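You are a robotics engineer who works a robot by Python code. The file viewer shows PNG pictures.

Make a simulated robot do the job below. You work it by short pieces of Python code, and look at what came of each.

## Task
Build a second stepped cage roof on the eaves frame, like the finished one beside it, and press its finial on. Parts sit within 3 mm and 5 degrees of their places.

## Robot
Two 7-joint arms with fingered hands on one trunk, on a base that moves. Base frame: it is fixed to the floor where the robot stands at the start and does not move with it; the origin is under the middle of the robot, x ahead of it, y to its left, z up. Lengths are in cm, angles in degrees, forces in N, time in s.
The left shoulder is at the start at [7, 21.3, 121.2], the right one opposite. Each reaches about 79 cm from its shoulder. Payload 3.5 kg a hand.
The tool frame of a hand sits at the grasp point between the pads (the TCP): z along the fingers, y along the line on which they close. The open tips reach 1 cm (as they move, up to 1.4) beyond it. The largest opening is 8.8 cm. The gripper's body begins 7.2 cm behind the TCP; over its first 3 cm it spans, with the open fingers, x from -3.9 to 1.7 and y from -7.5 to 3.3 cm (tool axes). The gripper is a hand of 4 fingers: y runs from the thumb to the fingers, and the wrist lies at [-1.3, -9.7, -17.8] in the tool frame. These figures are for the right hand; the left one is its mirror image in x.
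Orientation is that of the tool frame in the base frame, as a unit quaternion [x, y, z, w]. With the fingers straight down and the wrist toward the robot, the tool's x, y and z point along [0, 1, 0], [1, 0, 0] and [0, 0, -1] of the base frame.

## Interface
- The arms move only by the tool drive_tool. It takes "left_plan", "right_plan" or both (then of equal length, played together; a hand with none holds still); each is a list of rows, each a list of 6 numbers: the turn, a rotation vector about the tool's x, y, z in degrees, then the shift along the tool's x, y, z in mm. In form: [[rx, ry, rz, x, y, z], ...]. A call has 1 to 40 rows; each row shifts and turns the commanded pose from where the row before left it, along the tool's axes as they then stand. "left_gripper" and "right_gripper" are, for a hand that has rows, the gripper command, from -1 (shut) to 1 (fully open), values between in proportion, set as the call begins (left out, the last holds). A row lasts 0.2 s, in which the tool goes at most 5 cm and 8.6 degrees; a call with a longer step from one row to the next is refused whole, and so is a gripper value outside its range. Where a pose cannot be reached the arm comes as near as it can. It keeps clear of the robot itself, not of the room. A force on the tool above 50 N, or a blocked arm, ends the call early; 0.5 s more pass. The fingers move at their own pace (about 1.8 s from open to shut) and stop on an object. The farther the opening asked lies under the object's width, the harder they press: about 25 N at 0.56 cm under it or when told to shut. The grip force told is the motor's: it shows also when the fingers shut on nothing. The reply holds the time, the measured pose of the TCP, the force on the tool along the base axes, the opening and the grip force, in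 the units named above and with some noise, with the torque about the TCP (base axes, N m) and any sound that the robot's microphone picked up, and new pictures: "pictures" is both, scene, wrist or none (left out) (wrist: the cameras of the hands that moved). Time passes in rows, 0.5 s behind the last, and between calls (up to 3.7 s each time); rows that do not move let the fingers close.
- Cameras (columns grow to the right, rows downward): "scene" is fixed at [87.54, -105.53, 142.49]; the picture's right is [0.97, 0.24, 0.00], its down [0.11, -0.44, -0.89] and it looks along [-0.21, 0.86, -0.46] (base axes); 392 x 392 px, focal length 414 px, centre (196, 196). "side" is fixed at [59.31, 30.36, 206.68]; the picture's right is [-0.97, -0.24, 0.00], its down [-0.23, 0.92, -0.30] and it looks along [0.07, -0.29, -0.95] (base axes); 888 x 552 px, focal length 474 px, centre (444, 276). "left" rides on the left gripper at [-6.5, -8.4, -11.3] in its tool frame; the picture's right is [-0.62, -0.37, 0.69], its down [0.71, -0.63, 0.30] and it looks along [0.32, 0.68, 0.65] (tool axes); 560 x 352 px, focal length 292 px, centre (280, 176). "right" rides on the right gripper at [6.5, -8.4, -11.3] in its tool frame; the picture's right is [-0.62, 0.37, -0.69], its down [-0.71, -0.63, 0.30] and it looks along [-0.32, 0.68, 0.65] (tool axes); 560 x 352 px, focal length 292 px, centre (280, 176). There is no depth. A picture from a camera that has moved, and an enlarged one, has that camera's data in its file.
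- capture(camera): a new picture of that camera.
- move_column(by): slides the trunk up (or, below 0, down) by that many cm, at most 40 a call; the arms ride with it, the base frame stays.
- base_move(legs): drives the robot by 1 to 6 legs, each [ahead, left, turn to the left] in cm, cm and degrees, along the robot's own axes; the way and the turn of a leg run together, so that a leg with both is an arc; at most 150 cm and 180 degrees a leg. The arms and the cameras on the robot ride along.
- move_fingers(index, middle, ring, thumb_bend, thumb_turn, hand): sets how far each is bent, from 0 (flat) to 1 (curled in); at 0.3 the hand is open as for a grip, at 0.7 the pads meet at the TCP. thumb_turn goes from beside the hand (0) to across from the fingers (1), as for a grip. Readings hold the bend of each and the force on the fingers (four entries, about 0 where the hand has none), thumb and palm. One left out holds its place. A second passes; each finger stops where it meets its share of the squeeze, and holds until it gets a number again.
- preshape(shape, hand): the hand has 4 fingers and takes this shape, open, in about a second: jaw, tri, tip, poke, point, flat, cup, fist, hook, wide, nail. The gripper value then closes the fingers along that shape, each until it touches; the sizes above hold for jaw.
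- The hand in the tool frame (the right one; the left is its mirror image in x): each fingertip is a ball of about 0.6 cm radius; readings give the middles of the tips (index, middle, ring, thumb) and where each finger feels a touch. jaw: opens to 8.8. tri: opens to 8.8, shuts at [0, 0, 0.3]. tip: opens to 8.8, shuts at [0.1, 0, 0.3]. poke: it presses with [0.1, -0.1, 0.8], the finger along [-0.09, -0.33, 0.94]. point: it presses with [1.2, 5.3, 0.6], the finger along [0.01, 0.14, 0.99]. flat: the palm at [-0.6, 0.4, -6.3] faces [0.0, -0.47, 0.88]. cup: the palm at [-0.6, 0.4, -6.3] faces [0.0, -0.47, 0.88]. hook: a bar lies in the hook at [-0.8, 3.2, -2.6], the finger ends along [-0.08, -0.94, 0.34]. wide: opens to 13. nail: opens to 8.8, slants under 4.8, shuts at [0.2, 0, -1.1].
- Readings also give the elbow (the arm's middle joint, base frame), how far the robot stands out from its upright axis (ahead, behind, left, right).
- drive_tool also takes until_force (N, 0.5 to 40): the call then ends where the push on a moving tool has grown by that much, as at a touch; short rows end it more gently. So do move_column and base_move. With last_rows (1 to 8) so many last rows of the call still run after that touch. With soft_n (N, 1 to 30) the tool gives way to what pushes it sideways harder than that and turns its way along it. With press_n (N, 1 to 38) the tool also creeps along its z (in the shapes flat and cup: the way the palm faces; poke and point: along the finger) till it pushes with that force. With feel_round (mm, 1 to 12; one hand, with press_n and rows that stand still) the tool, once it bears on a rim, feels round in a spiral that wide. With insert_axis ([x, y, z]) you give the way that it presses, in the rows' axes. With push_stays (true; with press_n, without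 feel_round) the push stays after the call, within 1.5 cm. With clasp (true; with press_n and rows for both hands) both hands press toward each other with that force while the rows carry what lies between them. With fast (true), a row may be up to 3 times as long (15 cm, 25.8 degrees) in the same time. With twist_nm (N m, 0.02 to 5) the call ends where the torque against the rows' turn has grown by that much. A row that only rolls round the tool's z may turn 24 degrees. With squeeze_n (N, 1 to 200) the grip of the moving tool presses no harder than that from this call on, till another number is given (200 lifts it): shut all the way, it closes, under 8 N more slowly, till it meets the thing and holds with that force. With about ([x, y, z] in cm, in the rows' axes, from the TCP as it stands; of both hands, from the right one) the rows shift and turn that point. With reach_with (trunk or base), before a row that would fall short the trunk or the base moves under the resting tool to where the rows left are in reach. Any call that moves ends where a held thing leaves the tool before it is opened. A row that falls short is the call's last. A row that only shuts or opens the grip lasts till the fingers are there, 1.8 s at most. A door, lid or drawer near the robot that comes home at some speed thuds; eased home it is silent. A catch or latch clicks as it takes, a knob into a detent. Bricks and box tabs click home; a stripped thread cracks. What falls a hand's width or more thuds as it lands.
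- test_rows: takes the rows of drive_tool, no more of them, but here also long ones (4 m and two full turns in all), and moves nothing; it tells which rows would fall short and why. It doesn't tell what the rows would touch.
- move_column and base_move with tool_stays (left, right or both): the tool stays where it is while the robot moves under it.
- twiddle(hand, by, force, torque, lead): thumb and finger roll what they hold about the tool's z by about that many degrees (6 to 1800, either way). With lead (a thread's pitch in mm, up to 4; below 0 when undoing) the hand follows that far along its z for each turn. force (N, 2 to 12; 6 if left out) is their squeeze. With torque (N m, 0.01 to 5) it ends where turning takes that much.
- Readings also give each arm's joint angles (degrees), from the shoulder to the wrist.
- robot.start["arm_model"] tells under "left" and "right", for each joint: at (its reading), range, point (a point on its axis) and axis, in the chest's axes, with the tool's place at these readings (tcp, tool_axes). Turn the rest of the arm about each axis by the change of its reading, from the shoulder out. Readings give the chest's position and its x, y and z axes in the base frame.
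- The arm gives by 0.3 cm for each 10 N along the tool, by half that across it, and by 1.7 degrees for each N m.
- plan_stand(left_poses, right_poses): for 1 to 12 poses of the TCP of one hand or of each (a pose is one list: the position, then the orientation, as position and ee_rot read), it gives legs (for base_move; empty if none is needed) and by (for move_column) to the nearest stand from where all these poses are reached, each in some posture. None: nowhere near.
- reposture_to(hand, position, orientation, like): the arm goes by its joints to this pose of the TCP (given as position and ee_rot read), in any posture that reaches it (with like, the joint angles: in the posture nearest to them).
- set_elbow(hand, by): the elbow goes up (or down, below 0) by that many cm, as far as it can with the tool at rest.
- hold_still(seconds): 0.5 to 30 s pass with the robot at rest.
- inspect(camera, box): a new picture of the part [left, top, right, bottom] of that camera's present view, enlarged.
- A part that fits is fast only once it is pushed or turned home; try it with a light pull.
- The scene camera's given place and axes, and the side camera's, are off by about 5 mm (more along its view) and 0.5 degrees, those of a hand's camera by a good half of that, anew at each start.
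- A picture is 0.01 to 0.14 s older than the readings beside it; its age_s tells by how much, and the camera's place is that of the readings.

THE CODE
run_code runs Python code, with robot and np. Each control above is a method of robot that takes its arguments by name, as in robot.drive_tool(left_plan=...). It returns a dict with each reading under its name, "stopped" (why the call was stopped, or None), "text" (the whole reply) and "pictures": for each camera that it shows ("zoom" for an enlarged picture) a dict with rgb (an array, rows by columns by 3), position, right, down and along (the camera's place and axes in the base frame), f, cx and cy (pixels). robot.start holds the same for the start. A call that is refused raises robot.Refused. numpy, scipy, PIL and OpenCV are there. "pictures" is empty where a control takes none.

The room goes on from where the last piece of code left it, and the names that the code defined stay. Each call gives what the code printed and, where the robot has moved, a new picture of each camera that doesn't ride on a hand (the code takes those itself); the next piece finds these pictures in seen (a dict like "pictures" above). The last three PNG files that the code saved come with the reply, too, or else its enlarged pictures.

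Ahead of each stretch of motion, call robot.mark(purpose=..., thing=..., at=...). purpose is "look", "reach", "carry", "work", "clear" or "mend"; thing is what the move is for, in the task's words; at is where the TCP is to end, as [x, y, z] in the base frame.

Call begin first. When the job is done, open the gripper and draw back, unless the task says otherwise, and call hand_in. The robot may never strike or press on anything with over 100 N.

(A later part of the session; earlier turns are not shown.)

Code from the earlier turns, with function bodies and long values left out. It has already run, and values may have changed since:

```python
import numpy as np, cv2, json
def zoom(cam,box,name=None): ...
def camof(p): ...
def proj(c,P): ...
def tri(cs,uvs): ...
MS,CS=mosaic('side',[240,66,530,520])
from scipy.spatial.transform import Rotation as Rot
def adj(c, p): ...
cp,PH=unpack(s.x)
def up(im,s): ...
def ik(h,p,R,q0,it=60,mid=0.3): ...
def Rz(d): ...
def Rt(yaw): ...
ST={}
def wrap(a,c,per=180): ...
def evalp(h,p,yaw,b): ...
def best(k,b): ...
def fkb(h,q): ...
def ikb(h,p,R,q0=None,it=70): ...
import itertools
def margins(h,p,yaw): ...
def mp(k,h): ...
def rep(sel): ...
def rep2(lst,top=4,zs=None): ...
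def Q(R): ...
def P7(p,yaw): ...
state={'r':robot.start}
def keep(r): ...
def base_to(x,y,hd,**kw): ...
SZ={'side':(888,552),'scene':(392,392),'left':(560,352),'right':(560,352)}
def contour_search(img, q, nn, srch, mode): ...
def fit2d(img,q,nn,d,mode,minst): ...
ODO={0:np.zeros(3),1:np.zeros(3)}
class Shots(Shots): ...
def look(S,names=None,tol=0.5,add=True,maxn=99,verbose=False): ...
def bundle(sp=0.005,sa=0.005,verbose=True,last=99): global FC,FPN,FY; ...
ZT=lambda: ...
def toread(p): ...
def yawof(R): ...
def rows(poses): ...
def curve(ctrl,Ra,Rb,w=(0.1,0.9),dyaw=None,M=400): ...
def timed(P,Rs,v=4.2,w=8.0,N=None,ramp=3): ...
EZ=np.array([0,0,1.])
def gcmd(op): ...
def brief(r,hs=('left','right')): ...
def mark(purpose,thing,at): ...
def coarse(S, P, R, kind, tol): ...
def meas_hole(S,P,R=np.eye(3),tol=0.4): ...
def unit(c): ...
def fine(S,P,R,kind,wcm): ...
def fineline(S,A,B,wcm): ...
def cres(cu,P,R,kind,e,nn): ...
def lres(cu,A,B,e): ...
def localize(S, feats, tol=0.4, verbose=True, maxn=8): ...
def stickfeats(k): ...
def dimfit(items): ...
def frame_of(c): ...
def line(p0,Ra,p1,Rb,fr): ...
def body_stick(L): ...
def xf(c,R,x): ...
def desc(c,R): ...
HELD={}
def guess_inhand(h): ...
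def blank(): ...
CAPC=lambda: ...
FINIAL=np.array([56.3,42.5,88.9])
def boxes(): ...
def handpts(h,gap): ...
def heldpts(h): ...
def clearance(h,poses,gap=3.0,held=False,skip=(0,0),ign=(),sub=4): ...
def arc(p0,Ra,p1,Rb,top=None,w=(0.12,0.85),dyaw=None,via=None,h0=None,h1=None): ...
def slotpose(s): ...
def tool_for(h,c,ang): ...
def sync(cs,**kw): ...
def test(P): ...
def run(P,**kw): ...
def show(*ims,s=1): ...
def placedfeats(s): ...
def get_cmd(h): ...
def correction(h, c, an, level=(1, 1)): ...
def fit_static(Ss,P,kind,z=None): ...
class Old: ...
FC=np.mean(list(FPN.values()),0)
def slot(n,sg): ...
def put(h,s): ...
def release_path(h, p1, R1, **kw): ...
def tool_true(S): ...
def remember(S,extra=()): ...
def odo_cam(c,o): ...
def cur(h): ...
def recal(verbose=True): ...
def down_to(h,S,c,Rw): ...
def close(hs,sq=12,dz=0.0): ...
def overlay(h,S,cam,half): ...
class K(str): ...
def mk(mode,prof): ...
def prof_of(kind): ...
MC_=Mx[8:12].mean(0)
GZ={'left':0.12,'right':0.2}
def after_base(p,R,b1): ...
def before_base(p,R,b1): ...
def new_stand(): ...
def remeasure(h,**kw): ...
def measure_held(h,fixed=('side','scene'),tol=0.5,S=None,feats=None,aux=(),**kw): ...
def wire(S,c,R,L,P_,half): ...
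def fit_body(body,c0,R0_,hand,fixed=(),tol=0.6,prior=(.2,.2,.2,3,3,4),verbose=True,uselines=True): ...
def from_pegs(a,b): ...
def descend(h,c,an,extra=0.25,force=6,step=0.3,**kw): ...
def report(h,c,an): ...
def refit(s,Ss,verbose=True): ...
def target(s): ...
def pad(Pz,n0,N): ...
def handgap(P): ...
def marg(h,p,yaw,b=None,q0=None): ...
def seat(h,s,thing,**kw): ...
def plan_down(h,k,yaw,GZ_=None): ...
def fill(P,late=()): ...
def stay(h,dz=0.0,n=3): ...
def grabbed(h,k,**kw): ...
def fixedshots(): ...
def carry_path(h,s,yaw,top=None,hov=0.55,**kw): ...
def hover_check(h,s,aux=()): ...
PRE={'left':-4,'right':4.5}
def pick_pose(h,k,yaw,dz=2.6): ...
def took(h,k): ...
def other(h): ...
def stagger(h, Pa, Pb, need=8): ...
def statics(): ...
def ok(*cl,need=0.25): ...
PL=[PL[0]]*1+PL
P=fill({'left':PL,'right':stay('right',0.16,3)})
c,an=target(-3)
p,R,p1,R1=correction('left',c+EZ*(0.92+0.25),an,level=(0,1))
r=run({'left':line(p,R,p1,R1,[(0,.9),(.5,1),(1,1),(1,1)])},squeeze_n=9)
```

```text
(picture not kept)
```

```python
c,an=target(-3); p,R,p1,R1=correction('left',c+EZ*(0.92+0.22),an,level=(0,0))
r=run({'left':line(p,R,p1,R1,[(.5,1),(1,1)])}); print(r['left_fingertips'],r['left_touch'],r['left_bend'])
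measure_held('left',tol=0.7); report('left',c,an); blank()
```

```text
t 72.2 stopped: None
left [63.49 -7.94 94.97] yaw 1.93 tilt [ 0.83 -1.12] F [0.6, 0.3, 0.1] T [0.0, 0.01, 0.01] gap 0.49 8.8 ff [7.1, 0.8, 1.4, 0.0, 9.4, 0.0] q [129, -12, 51, 127, 53, 24, 38]
["left joints allow a turn about the tool's z of: [180.0, -10.0]"]
[[-0.45, 0.63, 0.37], [0.88, 0.7, 0.34], [2.27, 0.6, 0.02], [-0.01, -1.49, 0.26]] [[-0.54, 0.26, 0.4], [0.81, 0.25, 0.32], [2.35, 0.21, 0.04], [0.0, -1.1, 0.38]] [0.68, 0.69, 0.7, 0.64, 1.0]
  fit leh+ leh- lep- sih+ sih- sip+ sip- sch- scp- | lines 24 static 2 med 0.58 sd [0.003 0.004 0.011 0.054 0.188 0.016] dp [ 0.03  0.06  0.16  0.02 -0.   -0.08]
  left M c [63.11  -7.745 94.769] yaw 94.91 pitch 1.32 roll -1.35 | in hand [-0.03 -0.44  0.29] [-0.5  2.4 -2.9]
  ends (along,across,up): [[0.04, -0.05, 1.33], [0.04, -0.12, 0.87]]
at 72 s; pictures: scene, side, v.png
```

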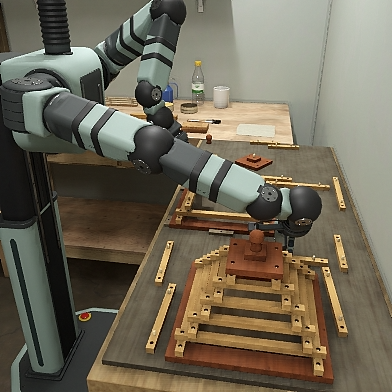

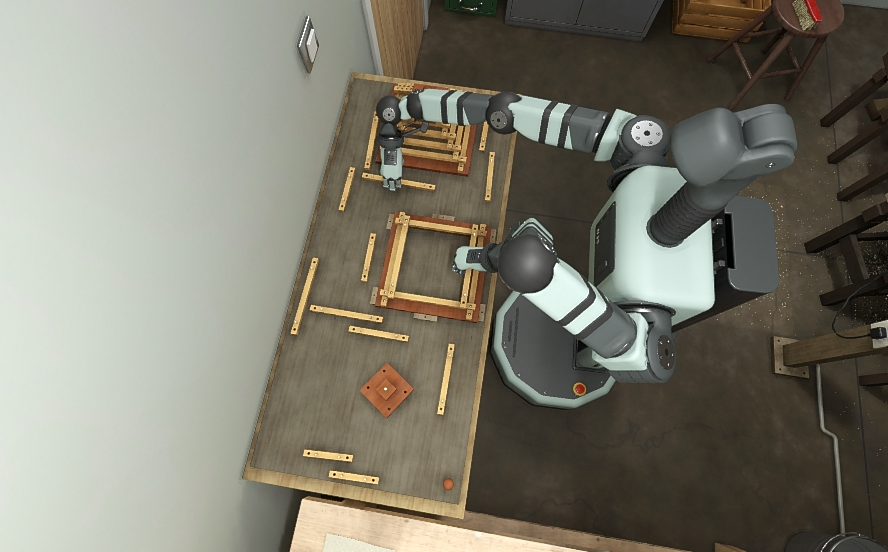

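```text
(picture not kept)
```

```python
def descend(h,c,an,extra=0.25,force=5,step=0.3,gain=0.85,**kw):
    H=HELD[h]; cs,Rs=H['world']; p,R=H['tool']; a=np.degrees(np.arctan2(Rs[1,0],Rs[0,0])); aw=wrap(an,a,H.get('sym',180))
    e=Rot.from_matrix(Rz(a).T@Rs).as_rotvec(); cb=cs-Rs[:,2]*1.2; tb=c-EZ*1.2   # steer the underside, where the pegs enter
    xy=cb[:2]+(tb[:2]-cb[:2])*gain; z1=tb[2]-extra; n=int(np.ceil((cb[2]-z1)/step)); poses=[(p,R)]
    for f in [0.0]+[(i+1)/n for i in range(n)]:
        Rw=Rz(aw)@Rot.from_rotvec(e*np.array([1-0.6*f,1-f,1])).as_matrix(); b=np.array([xy[0],xy[1],cb[2]+(z1-cb[2])*max(f,0.02)]); D=Rw@Rs.T
        poses.append((b+D@(p-cb),D@R))
    return run({h:poses},until_force=force,**kw)
e=seat('left',-3,'press the second stick of the third course onto its pegs'); blank()
```

```text
t 73.8 stopped: None
left [63.32 -7.8  93.79] yaw 1.92 tilt [ 0.13 -2.51] F [-0.9, 0.8, 3.8] T [0.01, -0.01, 0.04] gap 0.55 9.1 ff [7.6, 0.5, 1.0, 0.0, 10.3, 0.1] q [127, -12, 50, 126, 52, 26, 37]
["left joints allow a turn about the tool's z of: [180.0, -20.0]"]
  fit leh+ leh- lep- sih+ sih- sip+ sip- sch- scp- | lines 24 static 5 med 0.63 sd [0.003 0.004 0.009 0.043 0.202 0.014] dp [-0.14  0.03  0.09 -0.02 -0.01  0.02]
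  left M c [62.981 -7.802 93.676] yaw 94.91 pitch 0.04 roll -0.03 | in hand [-0.05 -0.41  0.21] [ 0.   2.6 -3. ]
  ends (along,across,up): [[-0.0, 0.08, 0.01], [-0.0, 0.02, 0.0]]
at 74 s; pictures: scene, side, v.png
```

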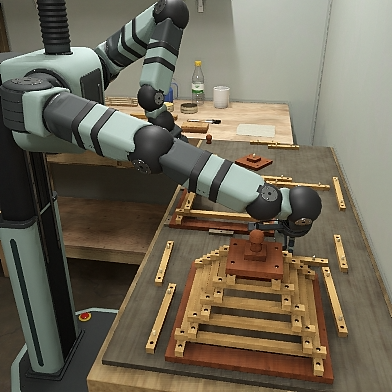

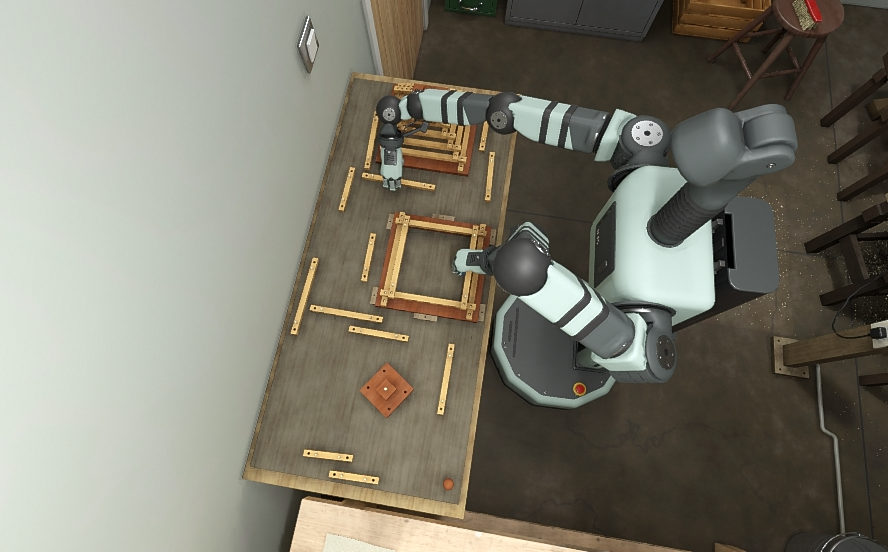

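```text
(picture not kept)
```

```python
put('left',-3)
G=np.array(list(itertools.product(np.arange(21,34,1.5),np.arange(-13,4,2),[-4,0,4,8],[115,121,127])),float)
def py(h,k,y): return yawof(pick_pose(h,k,y)[1])
T={'I':('left',ST['I']['c'],py('left','I',0)),'4+':('left',slot(4,1),-90),'J':('left',ST['J']['c'],py('left','J',-90)),'5+':('left',slot(5,1),0),'A':('right',ST['A']['c'],py('right','A',0)),
'5-':('right',slot(5,-1),10),'5-l':('left',slot(5,-1),0),'5+r':('right',slot(5,1),10),'B':('right',ST['B']['c'],py('right','B',0)),'6-':('right',slot(6,-1),100),'N':('left',ST['N']['c'],py('left','N',0)),'6+':('left',slot(6,1),-90),
'C':('right',ST['C']['c'],py('right','C',0)),'7-':('right',slot(7,-1),10),'7+r':('right',slot(7,1),10),'K':('left',ST['K']['c'],py('left','K',-90)),'7+':('left',slot(7,1),0),'7-l':('left',slot(7,-1),0),
'H':('left',ST['H']['c'],py('left','H',0)),'Hr':('right',ST['H']['c'],py('right','H',0)),'8+':('left',slot(8,1),-90),'F':('right',ST['F']['c'],py('right','F',0)),'8-':('right',slot(8,-1),100),
'Q':('left',ST['Q']['c'],py('left','Q',90)),'R':('left',ST['R']['c'],py('left','R',90)),'9+':('left',slot(9,1),0),'9-':('left',slot(9,-1),0),'cap':('left',CAPC()+EZ*1.3,-30),'capP':('left',FC+EZ*13.3,-85),'capP0':('left',FC+EZ*13.3,4),'fin':('left',FINIAL+EZ*3,20),'finP':('left',FC+EZ*16,-30)}
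MM={k:margins(*v) for k,v in T.items()}
def rep3(ks,top=3,zs=None):
    M=np.array([MM[k] for k in ks]); sc=M.min(0)
    if zs: sc=np.where(G[:,3]==zs,sc,-99)
    for i in np.argsort(-sc)[:top]: print(G[i],round(sc[i]),{k:int(m[i]) for k,m in zip(ks,M) if m[i]<22})
    print()
rep3(['I','4+','J','5+','A'],zs=121)
rep3(['I','4+','J','5-l','A','5+r'])
rest=['B','6-','N','6+','C','K','H','8+','F','8-','Q','R','9+','9-','cap','capP','fin','finP']
rep3(['5-','7-','7+']+rest); rep3(['5-','7+r','7-l']+rest); rep3(['5-','7-','7+']+rest,zs=121)
rep3(['5-','B','6-','N','6+','C','K','7-','7+']); rep3(['H','8+','F','8-','Q','R','9+','9-','cap','capP','fin','finP'])
```

```text
[ 31.5 -13.    0.  121. ] 26 {}
[ 30. -11.  -4. 121.] 25 {}
[ 33. -13.   4. 121.] 25 {}

[ 30.  -7.   4. 115.] 12 {'I': 12, '5-l': 12}
[ 28.5  -5.   -4.  115. ] 12 {'5-l': 11, 'A': 14}
[ 28.5  -5.    0.  115. ] 12 {'I': 11, '5-l': 12}

[ 28.5  -7.    8.  127. ] 8 {'5-': 8, '7-': 8, '7+': 17, 'N': 9, 'C': 8, 'H': 13, 'Q': 10, '9+': 16, '9-': 10}
[ 28.5  -9.    4.  127. ] 8 {'5-': 11, '7-': 15, 'N': 8, 'C': 8, 'H': 20, 'F': 16, 'Q': 11, '9+': 21, '9-': 15}
[ 28.5  -7.    4.  127. ] 8 {'5-': 11, '7-': 12, '7+': 19, 'N': 7, 'C': 9, 'H': 17, 'F': 18, 'Q': 13, '9+': 18, '9-': 12}

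[ 28.5  -9.    4.  127. ] 8 {'5-': 11, '7-l': 11, 'N': 8, 'C': 8, 'H': 20, 'F': 16, 'Q': 11, '9+': 21, '9-': 15}
[ 28.5  -7.    8.  127. ] 8 {'5-': 8, '7-l': 7, 'N': 9, 'C': 8, 'H': 13, 'Q': 10, '9+': 16, '9-': 10}
[ 28.5  -7.    4.  127. ] 8 {'5-': 11, '7-l': 9, 'N': 7, 'C': 9, 'H': 17, 'F': 18, 'Q': 13, '9+': 18, '9-': 12}

[ 25.5  -7.    4.  121. ] 5 {'5-': 11, '7-': 13, '7+': 20, 'N': 4, 'C': 6, 'H': 15, 'F': 4, 'Q': 11, '9+': 20, '9-': 17, 'fin': 20}
[ 25.5  -5.    8.  121. ] 5 {'5-': 4, '7-': 6, '7+': 14, 'N': 6, 'C': 7, 'H': 4, 'F': 20, 'Q': 8, '9+': 14, '9-': 12, 'fin': 17}
[ 25.5  -7.    8.  121. ] 4 {'5-': 7, '7-': 9, '7+': 17, 'N': 7, 'C': 4, 'H': 9, 'F': 19, 'Q': 4, '9+': 17, '9-': 15, 'fin': 21}

[ 22.5 -11.    0.  127. ] 17 {'5-': 17, 'N': 17, 'C': 18, 'K': 18, '7-': 18}
[ 21. -11.  -4. 127.] 17 {'5-': 16, 'N': 18, 'K': 17, '7-': 17}
[ 21.  -9.  -4. 127.] 17 {'5-': 19, 'N': 16, 'K': 21, '7-': 19}

[ 28.5  -9.    4.  115. ] 18 {'H': 21, '9-': 17, 'fin': 17}
[ 28.5  -9.    8.  115. ] 17 {'H': 17, 'Q': 17, '9-': 21, 'fin': 18}
[ 28.5  -9.    4.  121. ] 17 {'H': 21, 'Q': 17, '9-': 17, 'fin': 21}
at 74 s; pictures: none, as the robot has not moved
```

```python
B3=(31,-11,0)
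tp,tR=before_base(*pick_pose('left','I',0,6),B3); print(tp,yawof(tR))
pre,cv=release_path('left',tp,tR,top=102,h1=2); PL=pre+timed(*cv)
PR=carry_path('right',-4,95,top=102)
P=stagger('left',PL,PR,9)
if ok(clearance('left',P['left'],3.0,False,(1.5,0)),clearance('right',P['right'],1.0,True,(1.5,0))) and test(P):
    mark('carry','first stick of the fourth course (left hand goes for the next one)',PR[-1][0])
    r=run(P,left_gripper=gcmd(3.0),squeeze_n=12); print(r['right_fingertips']); hover_check('right',-4)
blank()
```

```text
[92.64325926 16.35989494 96.06863961] 5.760484969664089
[('s-3', (0.7, 5)), ('s-1', (2.77, 5)), ('s3peg', (3.63, 10)), ('frame', (3.96, 5))] [('s3peg', (0.55, 12)), ('s-3peg', (0.55, 16)), ('s3', (1.47, 12)), ('s-3', (1.47, 16))]
16 rows: ['every row is in reach']
t 78.1 stopped: None
left [92.58 16.19 96.01] yaw 5.56 tilt [0.08 0.08] F [0.2, 0.9, 0.3] T [0.01, 0.01, 0.0] gap 2.99 0.0 ff [0.0, 0.1, 0.0, 0.1, 0.0, 0.1] q [107, 10, 28, 54, 23, -14, -26]
right [ 72.69 -14.94  96.66] yaw 101.27 tilt [-0.11 -0.01] F [-0.7, 0.4, 0.0] T [-0.02, 0.0, 0.03] gap 0.29 11.5 ff [9.2, 0.8, 1.9, 0.0, 12.1, 0.1] q [127, 3, -1, 95, -42, -30, -76]
["left joints allow a turn about the tool's z of: [40.0, -40.0]", "right joints allow a turn about the tool's z of: [90.0, -130.0]"]
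[[0.46, 0.88, 0.4], [-1.03, 0.97, 0.34], [-2.23, 0.7, 0.11], [0.01, -1.21, 0.35]]
  fit rih+ rih- rip+ rip- sih+ sih- sip+ sip- sch+ sch- scp+ scp- | lines 34 static 6 med 0.71 sd [0.003 0.002 0.003 0.163 0.024 0.016] dp [ 0.03 -0.    0.12 -0.01 -0.05 -0.03]
  right D c [ 72.715 -15.032  96.32 ] yaw -173.86 pitch -1.28 roll -0.49 | in hand [ 0.04 -0.11  0.38] [-0.3 -1.3  5.3]
  s3 sih+ sih- sip+ sch- scp+ scp- rip- moved [-0.04 -0.01 -0.   -0.    0.05  0.06] | off ideal [ 0.02  0.07 -0.01] 0.06 res 1.5
  s-3 sih+ sip+ sch+ sch- scp+ scp- rih- rip+ moved [-0.02  0.   -0.01 -0.   -0.01 -0.1 ] | off ideal [-0.    0.02 -0.  ] 0.08 res 2.3
  ends (along,across,up): [[0.1, 0.26, 1.65], [0.11, -0.13, 1.25]]
at 78 s; pictures: scene, side, v.png
```

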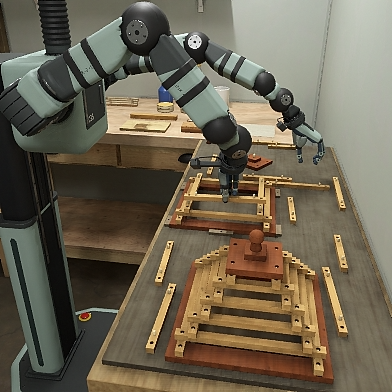

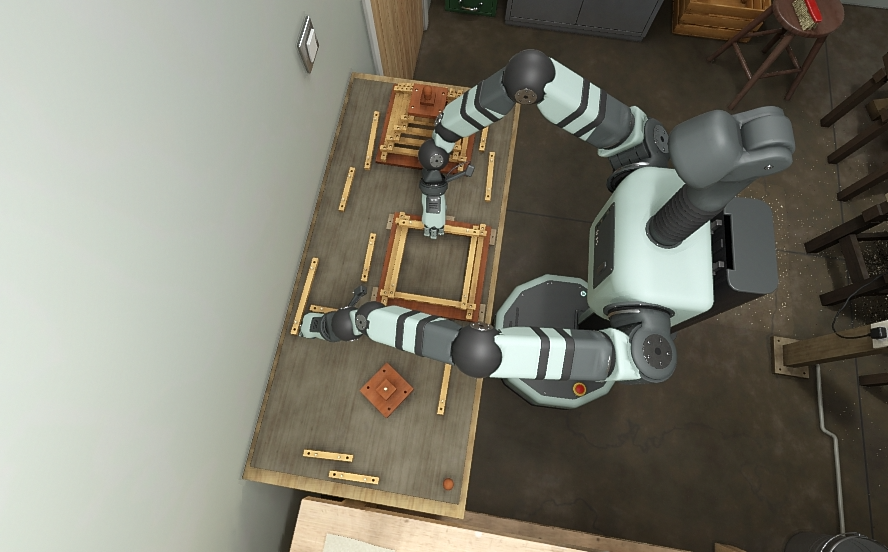

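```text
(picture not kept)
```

```python
e=seat('right',-4,'press the first stick of the fourth course onto its pegs',force=4); print(state['r']['right_fingertips']); blank()
```

```text
t 80.4 stopped: stopped in row 7 (right hand): the force on the tool changed by as much as was asked; the commanded pose now lies on the row's line, as far along as the tool got
right [ 72.7  -15.12  95.3 ] yaw 100.23 tilt [-1.24 -0.23] F [0.3, 0.5, 0.9] T [-0.03, 0.0, 0.02] gap 0.3 12.1 ff [9.4, 1.3, 1.7, 0.1, 12.1, 0.0] q [124, 4, -1, 94, -41, -29, -75]
["right joints allow a turn about the tool's z of: [90.0, -130.0]", "stopped in row 7 (right hand): the force on the tool changed by as much as was asked; the commanded pose now lies on the row's line, as far along as the tool got"]
  fit rih+ rih- rip+ rip- sih+ sih- sip+ sip- sch+ sch- scp+ scp- | lines 33 static 6 med 0.68 sd [0.003 0.002 0.003 0.165 0.023 0.016] dp [ 0.08 -0.06  0.   -0.06 -0.04 -0.07]
  right D c [ 72.642 -15.165  94.872] yaw -174.86 pitch -0.02 roll -0.28 | in hand [ 0.03 -0.11  0.37] [-0.2 -1.2  5.2]
  ends (along,across,up): [[0.02, -0.02, 0.0], [0.02, -0.1, -0.0]]
[[0.46, 0.88, 0.4], [-1.03, 0.9, 0.4], [-2.33, 0.72, -0.03], [0.01, -1.21, 0.35]]
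at 80 s; pictures: scene, side, v.png
```

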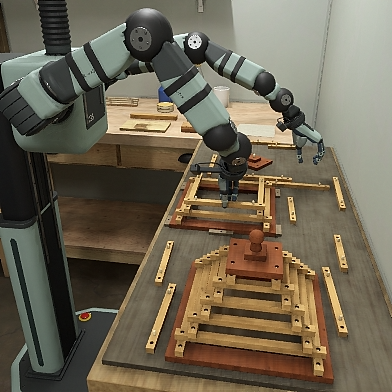

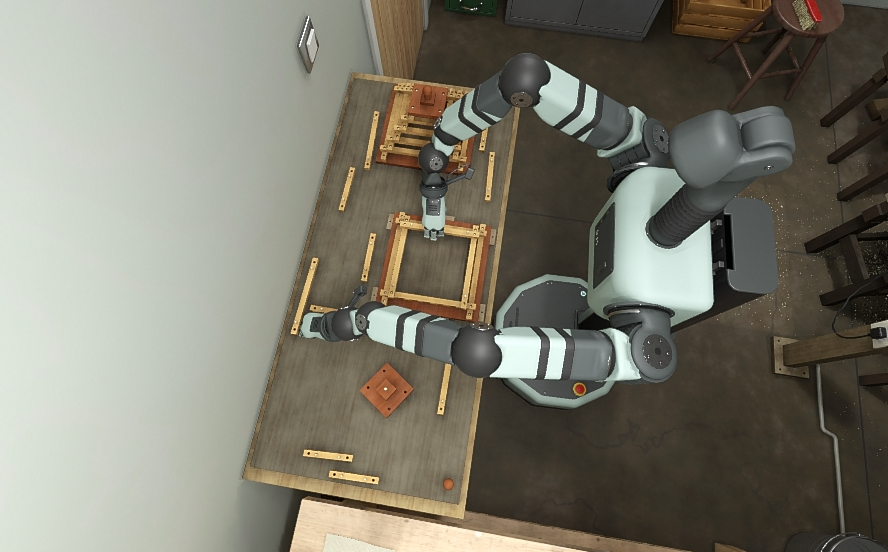

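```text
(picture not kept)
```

```python
put('right',-4)
a=up(robot.start['pictures']['right']['rgb'][60:130,420:500],6); z=zoom('side',[280,10,340,80]); 
SL=Shots('left'); show(a,z['rgb'],SL.base)
print(camof(z))
for k,h in(('I','left'),('A','right'),('F','right')):
    for g in(3.0,2.4):
        q,R=pick_pose(h,k,0,GZ[h]); print(k,g,clearance(h,[(q+EZ*2,R),(q,R)],g,ign=('mat',k)))
```

```text
{'position': array([ 59.31,  30.36, 206.68]), 'right': array([-0.9699, -0.2435,  0.    ]), 'down': array([-0.2319,  0.924 , -0.3041]), 'along': array([ 0.074 , -0.2949, -0.9527]), 'f': 3735.1, 'cx': 1500.7, 'cy': 2097.6}
I 3.0 [('wall', (-0.77, 1)), ('J', (1.2, 1)), ('Jpeg', (2.61, 1)), ('Ipeg', (4.51, 1))]
I 2.4 [('wall', (-0.47, 1)), ('J', (1.25, 1)), ('Jpeg', (2.84, 1)), ('Ipeg', (4.38, 1))]
A 3.0 [('roof0', (-0.56, 1)), ('roofcap', (0.33, 1)), ('roof8', (0.43, 1)), ('rooffin', (0.49, 1))]
A 2.4 [('roof0', (-0.27, 1)), ('roofcap', (0.33, 1)), ('roof8', (0.43, 1)), ('rooffin', (0.49, 1))]
F 3.0 [('Fpeg', (1.69, 1)), ('wall', (3.04, 1)), ('A', (6.16, 1)), ('Apeg', (8.82, 1))]
F 2.4 [('Fpeg', (1.42, 1)), ('wall', (3.34, 1)), ('A', (6.23, 1)), ('Apeg', (8.76, 1))]
at 80 s; pictures: v.png
```

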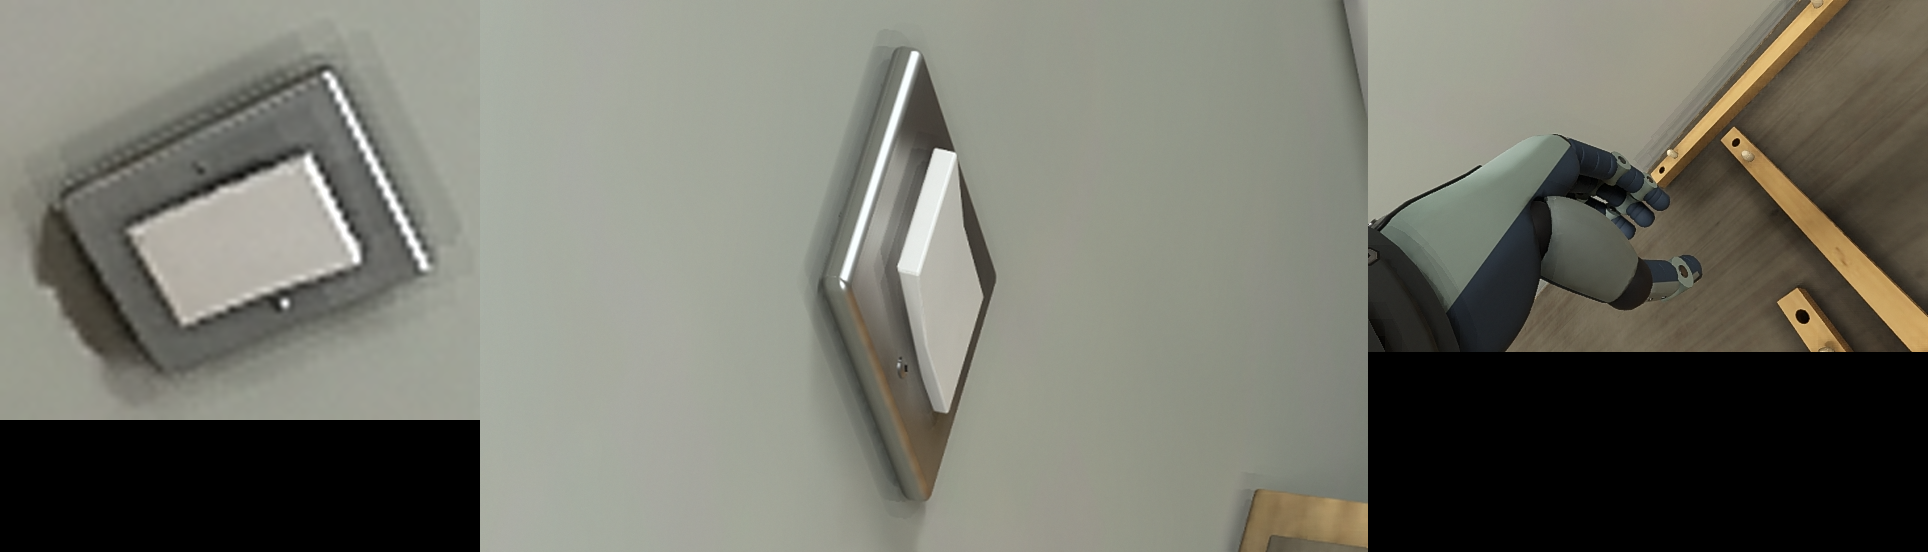

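```python
cr=adj(odo_cam(camof(robot.start['pictures']['right']),ODO[0]),cp['right']); cs_=adj(camof(z),cp['side'])
W_=[]
for ur,us in[((328,72),(365,281)),((428,268),(435,52)),((65,195),(448,497)),((168,372),(516,280))]:
    Pw,e=tri([cr,cs_],[np.array(ur)/6+[420,60],np.array(us,float)]); W_.append(Pw); print(Pw.round(2),np.round(e,2))
# finished roof's frame edge and stick A
c=adj(CS,cp['side']); print(ST['A'],MC_)
z1=zoom('side',[358,105,402,175]); z2=zoom('scene',[300,255,365,345]); show(z1['rgb'][:,250:640],z2['rgb'])
```

```text
[109.4  -37.94 123.24] [0.07 0.07]
[110.15 -46.17 123.22] [0.05 0.05]
[109.24 -37.74 115.14] [0.05 0.05]
[109.88 -46.   115.05] [0.06 0.06]
{'c': array([ 98.58694355, -39.25604626,  90.06863961]), 'ang': np.float64(97.87188203018451), 'L': 16.2} [ 83.69199349 -46.83226293 102.19041927]
at 80 s; pictures: v.png
```

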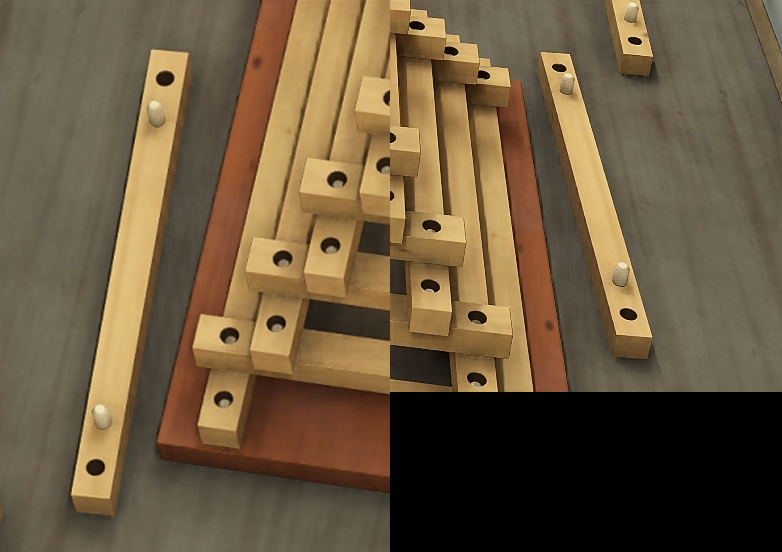

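```python
localize(SL,statics()); p,R=tool_true(SL)
def gridview(cam,p,R,half,xs=0.9,ctr=(0,0,-3),s=2):
    Sx=Shots(cam); u=proj(Sx.c,p+R@np.array(ctr)); W,H=SZ[cam]; w=half*W/H
    z=robot.inspect(camera=cam,box=[float(u[0]-w),float(u[1]-half),float(u[0]+w),float(u[1]+half)])['pictures']['zoom']; c=Sx.fix(camof(z)); v=up(z['rgb'],s).copy(); return v,c
v,c=gridview('scene',p,R,22)
for y in range(-7,7):
    for zz in range(-9,2):
        u=proj(c,p+R@np.array([0,y,zz]))*2; cv2.circle(v,(int(u[0]),int(u[1])),2,(255,0,0) if y==0 or zz==0 else (255,255,0),-1)
v2,c=gridview('side',p,R,25,s=1.42)
for y in(3,4,5):
    a,b=[proj(c,p+R@np.array([x,y,-2.5]))*1.42 for x in(-2,4)]; cv2.line(v2,tuple(a.astype(int).tolist()),tuple(b.astype(int).tolist()),(255,0,0),1)
show(v,v2[:,250:1000])
```

```text
left dp [ 0.085 -0.104  0.03  -0.117 -0.003  0.142] {'Kh0': 0.2, 'Jp0': 1.5, 'Jh0': 1.3, 'Ip1': 0.5, 'Ih1': 0.2, 'Ip0': 1.2}
at 80 s; pictures: v.png
```

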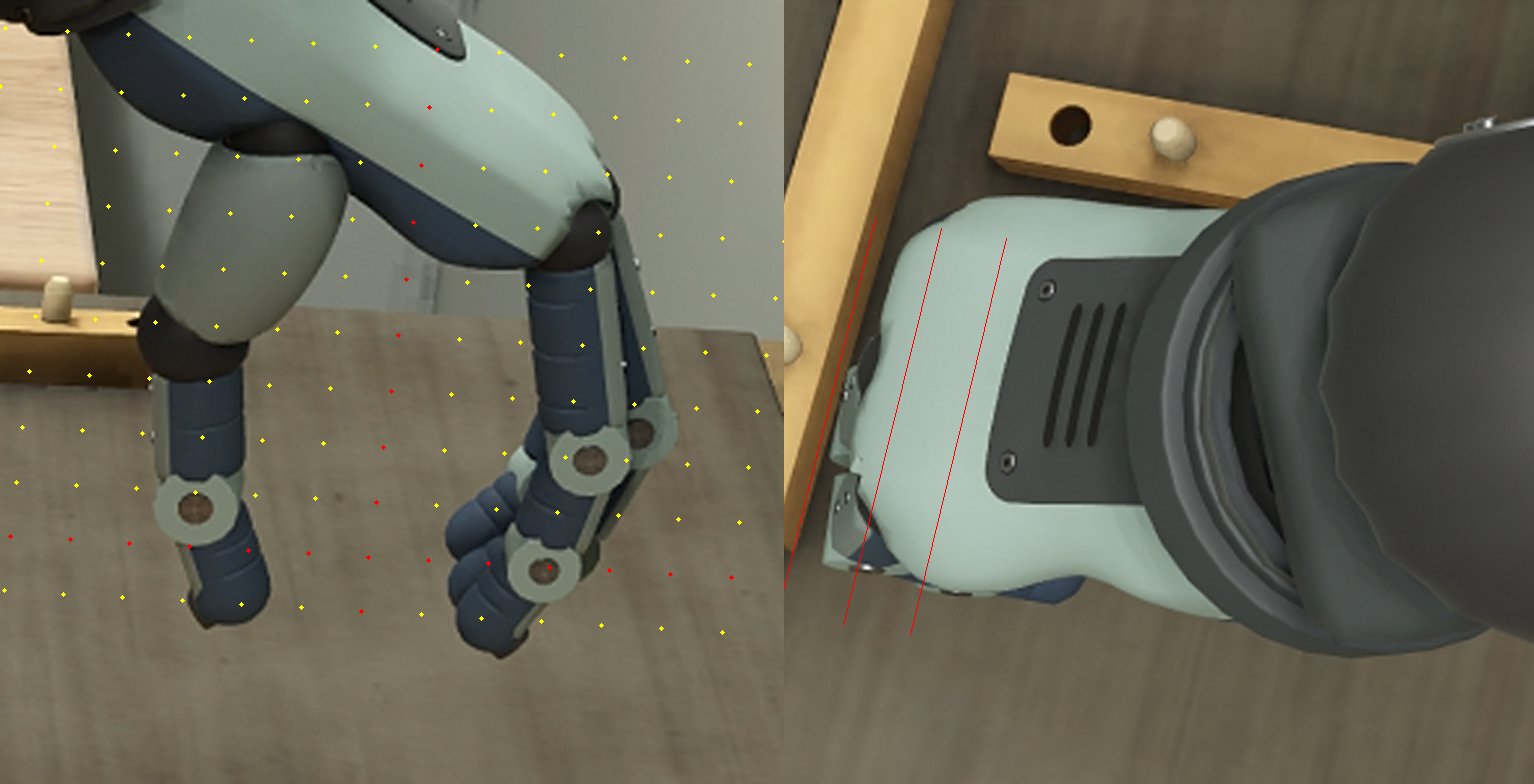

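```python
def handpts(h,gap):
    gap=max(gap,0.7); g=gap/2+0.6; P=[]
    def chain(pts):
        for (a,ra),(b,rb) in zip(pts[:-1],pts[1:]):
            for t in np.linspace(0,1,4): P.append(list(np.array(a)*(1-t)+np.array(b)*t)+[ra*(1-t)+rb*t])
    sl=1.25-0.12*gap
    chain([((.5,g,.55),.62),((.5,g+sl,-.2),.62),((.5,2.6+.26*gap,-2.1),.68),((.5,2.4,-6),.9)])
    for x in(-.9,-2.3): chain([((x,g,.5),.62),((x,g+sl,-.4),.65),((x,3.25+.25*gap,-2.8),.7),((x,2.6,-6.5),.9)])
    chain([((0,-g-.15,.65),.65),((0,-g-.75,-.6),.72),((0,-g*.45-2.4,-3.6),.95),((0,-2.4,-6.5),1.3)])
    chain([((-1,1,-7.8),2.0),((-1,-5.2,-10),2.8),((-1.3,-6.6,-13.7),4.2),((-1.3,-9.7,-17.8),4.2)])
    chain([((6.7,-8.8,-11.8),2.0),((2.5,-7.5,-13.3),1.2)])
    P=np.array(P)
    if h=='left': P[:,0]*=-1
    return P
OFF={'I':(0,-1.15,-1,4.4),'A':(1.5,0.55,1,2.6)}   # along tool x, along tool y, pre-turn, opening
def pick_pose(h,k,yaw,dz=2.6):
    ox,oy,pre,op=OFF.get(k,(0,0,PRE[h],3.0)); Rk=Rt(wrap(ST[k]['ang']-90,yaw))
    return ST[k]['c']+EZ*dz+Rk@np.array([ox,oy,0]),Rz(pre)@Rk
for k,h in(('I','left'),('A','right')):
    q,R=pick_pose(h,k,0,GZ[h]); print(k,clearance(h,[(q+EZ*2,R),(q,R)],OFF[k][3],ign=('mat',)))
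tp,tR=before_base(*pick_pose('right','A',0,8),B3); print(tp,yawof(tR))
pre,cv=release_path('right',tp,tR,top=103,h1=2); P={'right':pre+timed(*cv)}
sweep=lambda h,p,R:[(p,R)]+[after_base(p,R,np.array(state['r']['robot x, y, heading'])*(1-f)+np.array(B3)*f) for f in(.25,.5,.75,1)]
B3=(31,-11,0)
if ok(clearance('right',P['right'],2.6,False,(1.5,0)),clearance('right',sweep('right',tp,tR),2.6)) and test(P): print(clearance('left',sweep('left',*cur('left')),3.0))
blank()
```

```text
I [('wall', (0.18, 1)), ('I', (0.32, 1)), ('J', (1.37, 1)), ('Jpeg', (1.72, 1))]
A [('roof0', (-0.15, 1)), ('A', (0.15, 1)), ('roof8', (0.85, 1)), ('roofcap', (0.88, 1))]
[ 94.96693875 -30.10753123  98.06863961] 15.571882030184511
[('s-4', (1.08, 5)), ('s-2', (2.96, 5)), ('s-4peg', (3.06, 7)), ('s3peg', (4.85, 7))] [('roof4', (3.28, 3)), ('roof3', (3.89, 2)), ('roof6', (4.26, 4)), ('roof2', (4.33, 3))]
19 rows: ['every row is in reach']
[('wall', (-0.62, 4)), ('Jpeg', (3.7, 3)), ('Ipeg', (4.28, 3)), ('J', (4.62, 3))]
at 80 s; pictures: scene, side, v.png
```

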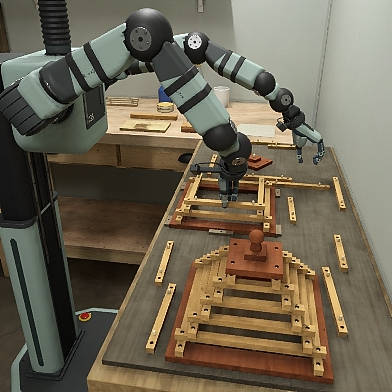

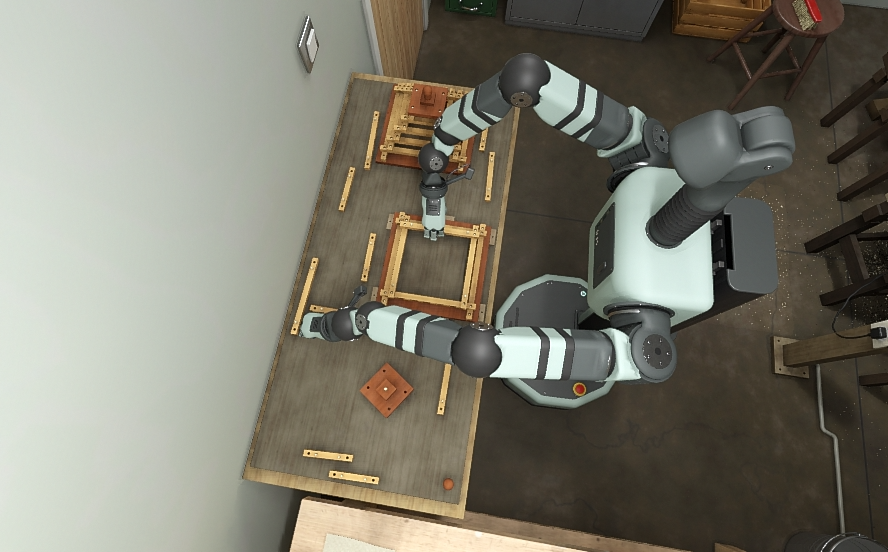

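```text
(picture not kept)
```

```python
B3=(29,-11,0); OFF['A']=(1.0,0.62,1,2.6)
print([marg(h,q,yawof(R),B3+(121.2,))[0] for h,(q,R) in(('left',pick_pose('left','I',0,.1)),('right',pick_pose('right','A',0,.2)),('left',pick_pose('left','J',-90,.1)),('left',(slot(4,1),Rt(-90))),('left',(slot(5,1),Rt(0))))])
tp,tR=before_base(*pick_pose('right','A',0,8),B3)
pre,cv=release_path('right',tp,tR,top=103,h1=2); P={'right':pre+timed(*cv)}
print(clearance('left',sweep('left',*cur('left')),3.0))
good=ok(clearance('right',P['right'],2.6,False,(1.5,0)),clearance('right',sweep('right',tp,tR),2.6)) and test(P); blank()
```

```text
[20, 30, 15, 31, 28]
[('wall', (1.37, 4)), ('Jpeg', (3.74, 3)), ('J', (4.62, 3)), ('Ipeg', (4.65, 3))]
[('s-4', (1.08, 5)), ('s-2', (2.97, 5)), ('s-4peg', (2.97, 7)), ('s3peg', (4.71, 7))] [('roof4', (3.72, 3)), ('roof6', (4.44, 4)), ('roof2', (4.52, 2)), ('roof3', (4.62, 2))]
19 rows: ['every row is in reach']
at 80 s; pictures: scene, side, v.png
```

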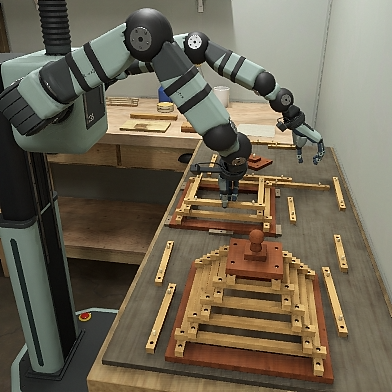

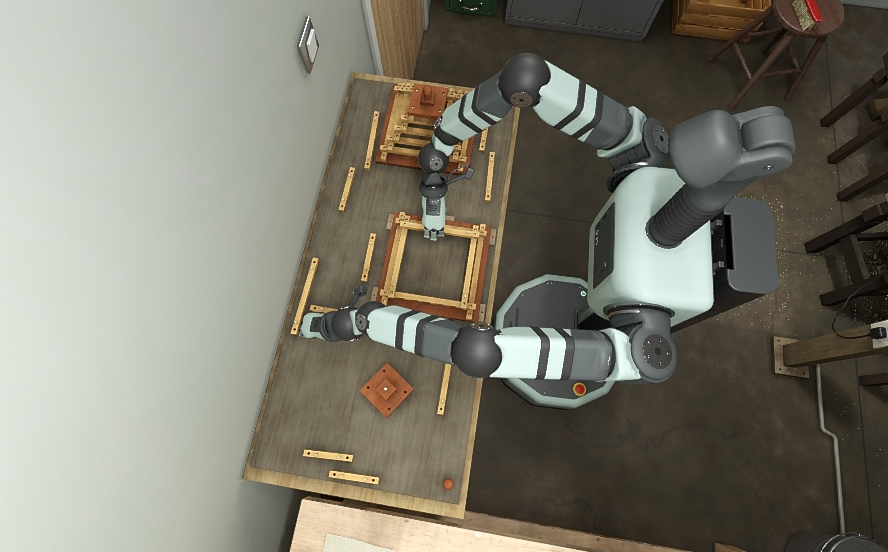

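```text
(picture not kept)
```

```python
mark('reach','far sticks for the fourth and fifth courses',pick_pose('right','A',0,8)[0])
r=run(P,right_gripper=gcmd(2.6))
r=base_to(*B3); new_stand(); brief(r); print(r['robot x, y, heading'])
SL=Shots('left'); localize(SL,statics()); remember(SL); SR=Shots('right'); localize(SR,statics()); remember(SR); recal()
show(SL.base,SR.base)
```

```text
t 84.8 stopped: None
right [ 97.24 -30.28  98.19] yaw 15.66 tilt [0. 0.] F [-1.3, -0.3, 1.4] T [0.05, 0.01, 0.01] gap 2.49 0.0 ff [0.0, 0.1, 0.1, 0.0, 0.0, 0.1] q [113, 12, 1, 57, -7, -21, -17]
["right joints allow a turn about the tool's z of: [70.0, -30.0]"]
t 86.3 stopped: None
left [99.98  8.32 96.07] yaw -1.16 tilt [0. 0.] F [-0.1, 0.1, 0.3] T [-0.04, 0.02, -0.02] gap 2.99 0.1 ff [0.1, 0.1, 0.0, 0.0, 0.0, 0.0] q [108, 10, 28, 54, 23, -14, -26]
right [ 99.32 -38.43  98.02] yaw 8.89 tilt [-0.16 -0.01] F [-0.3, -0.7, -0.3] T [-0.01, -0.01, 0.02] gap 2.49 0.1 ff [0.0, 0.0, 0.0, 0.1, 0.0, 0.1] q [113, 12, 1, 57, -7, -21, -17]
[28.91, -10.94, 0.1]
left dp [-0.018  0.109  0.256 -0.04  -0.056  0.061] {'Ip0': 1.9, 'Jp0': 0.6, 'Ih0': 0.4, 'Jh0': 0.3}
right dp [-0.127 -0.194  0.18   0.062  0.042 -0.173] {'m3+1+1': 0.3, 'm2+1+1': 0.8, 'Ap1': 0.4, 'Ah1': 1.0, 'Fh0': 0.5, 'Fp0': 0.5, 'Ap0': 0.5, 'Ah0': 0.3}
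mounts [ 0.16 -0.26 -0.12 -0.3  -0.18 -0.15] [ 0.02  0.08 -0.07  0.2   0.11  0.3 ] dz 0.02 odo {0: [-0.14, 0.23, 0.26], 1: [-0.14, 0.11, 0.21], 2: [-0.19, 0.1, 0.24], 3: [-0.12, 0.16, 0.24]} dp rms [0.064 0.035 0.075 0.034 0.04  0.06 ]
at 86 s; pictures: scene, side, v.png
```

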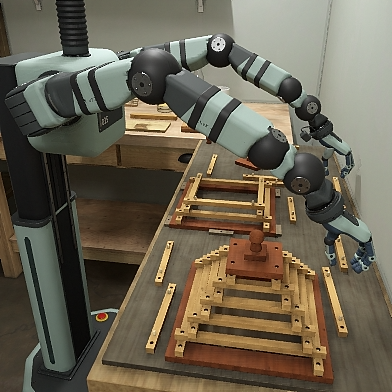

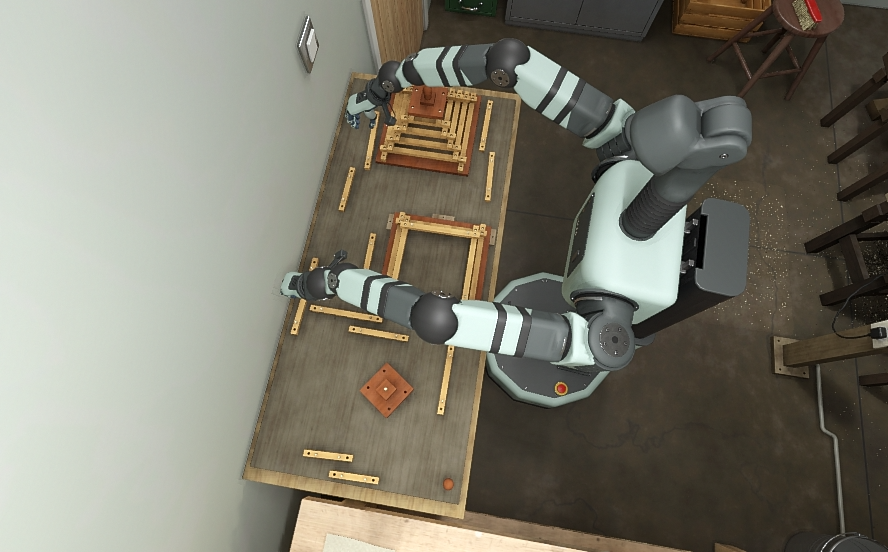

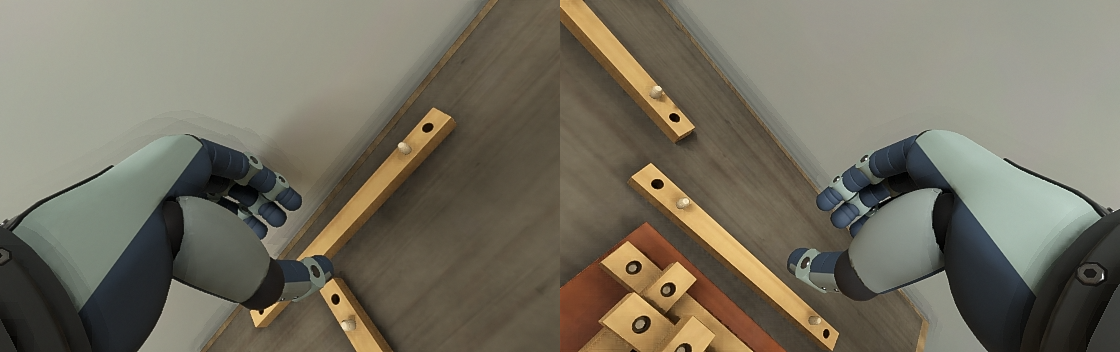

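```python
SL=Shots('left'); localize(SL,statics(),verbose=False); SR=Shots('right'); localize(SR,statics(),verbose=False)
fr=[(.15,.12),(.5,.42),(.82,.74),(.97,.93),(1,1)]
qL,RL_=pick_pose('left','I',0,2.0); qL=qL-np.array([.1,0,0])
P={'left':line(*tool_true(SL),qL,RL_,fr),'right':line(*tool_true(SR),*pick_pose('right','A',0,2.0),fr)}
if ok(clearance('left',P['left'],4.4),clearance('right',P['right'],2.6),need=0.15) and test(P):
    mark('reach','far sticks for the fourth and fifth courses',qL)
    r=run(P,left_gripper=gcmd(4.4)); print(r['left_fingertips'],r['right_fingertips'])
    SL=Shots('left'); localize(SL,statics()); SR=Shots('right'); localize(SR,statics())
    print(tool_true(SL)[0]-qL,tool_true(SR)[0]-pick_pose('right','A',0,2.0)[0])
    v,c=gridview('scene',*tool_true(SR),22,s=1.5); v2,c=gridview('scene',*tool_true(SL),18,s=1.5); show(v,v2,zoom('scene',[225,155,335,265])['rgb'])
```

```text
[('wall', (0.28, 5)), ('I', (1.06, 5)), ('J', (1.8, 5)), ('mat', (1.9, 5))] [('A', (0.88, 5)), ('roof0', (0.96, 5)), ('roof1', (1.61, 5)), ('roof2', (1.75, 5))]
5 rows: ['every row is in reach']
t 88.2 stopped: None
left [100.67   8.74  92.13] yaw 1.86 tilt [-0.24  0.08] F [-0.3, -0.4, -0.1] T [0.03, 0.01, -0.02] gap 4.29 0.2 ff [0.1, 0.0, 0.0, 0.0, 0.1, 0.1] q [100, 8, 27, 46, 23, -14, -24]
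right [ 98.99 -38.18  92.25] yaw 9.0 tilt [-0.09  0.07] F [-0.5, -0.7, -0.3] T [0.01, -0.03, -0.04] gap 2.49 0.2 ff [0.0, 0.0, 0.0, 0.1, 0.1, 0.0] q [106, 12, 2, 54, -8, -16, -17]
["left joints allow a turn about the tool's z of: [30.0, -30.0]", "right joints allow a turn about the tool's z of: [70.0, -30.0]"]
[[-0.49, 2.79, 0.45], [1.05, 2.8, 0.43], [2.34, 2.88, -0.07], [-0.02, -2.91, 0.17]] [[0.49, 1.91, 0.33], [-0.97, 1.92, 0.41], [-2.29, 2.01, -0.04], [-0.01, -1.91, 0.32]]
left dp [ 0.109  0.095  0.02   0.065 -0.082  0.076] {'Ip0': 0.7, 'Ih0': 0.3, 'Jp0': 1.1, 'Ih1': 0.4}
right dp [-0.117  0.078  0.041 -0.016  0.098 -0.011] {'m3+1+1': 0.5, 'm2+1+1': 1.4, 'Ah1': 1.6, 'Ap1': 0.6, 'Fh0': 0.8, 'Fp0': 1.0, 'Ah0': 0.2}
[-0.11862628  0.0332754   0.08185703] [-0.21169837  0.0330198   0.34728942]
at 88 s; pictures: scene, side, v.png
```

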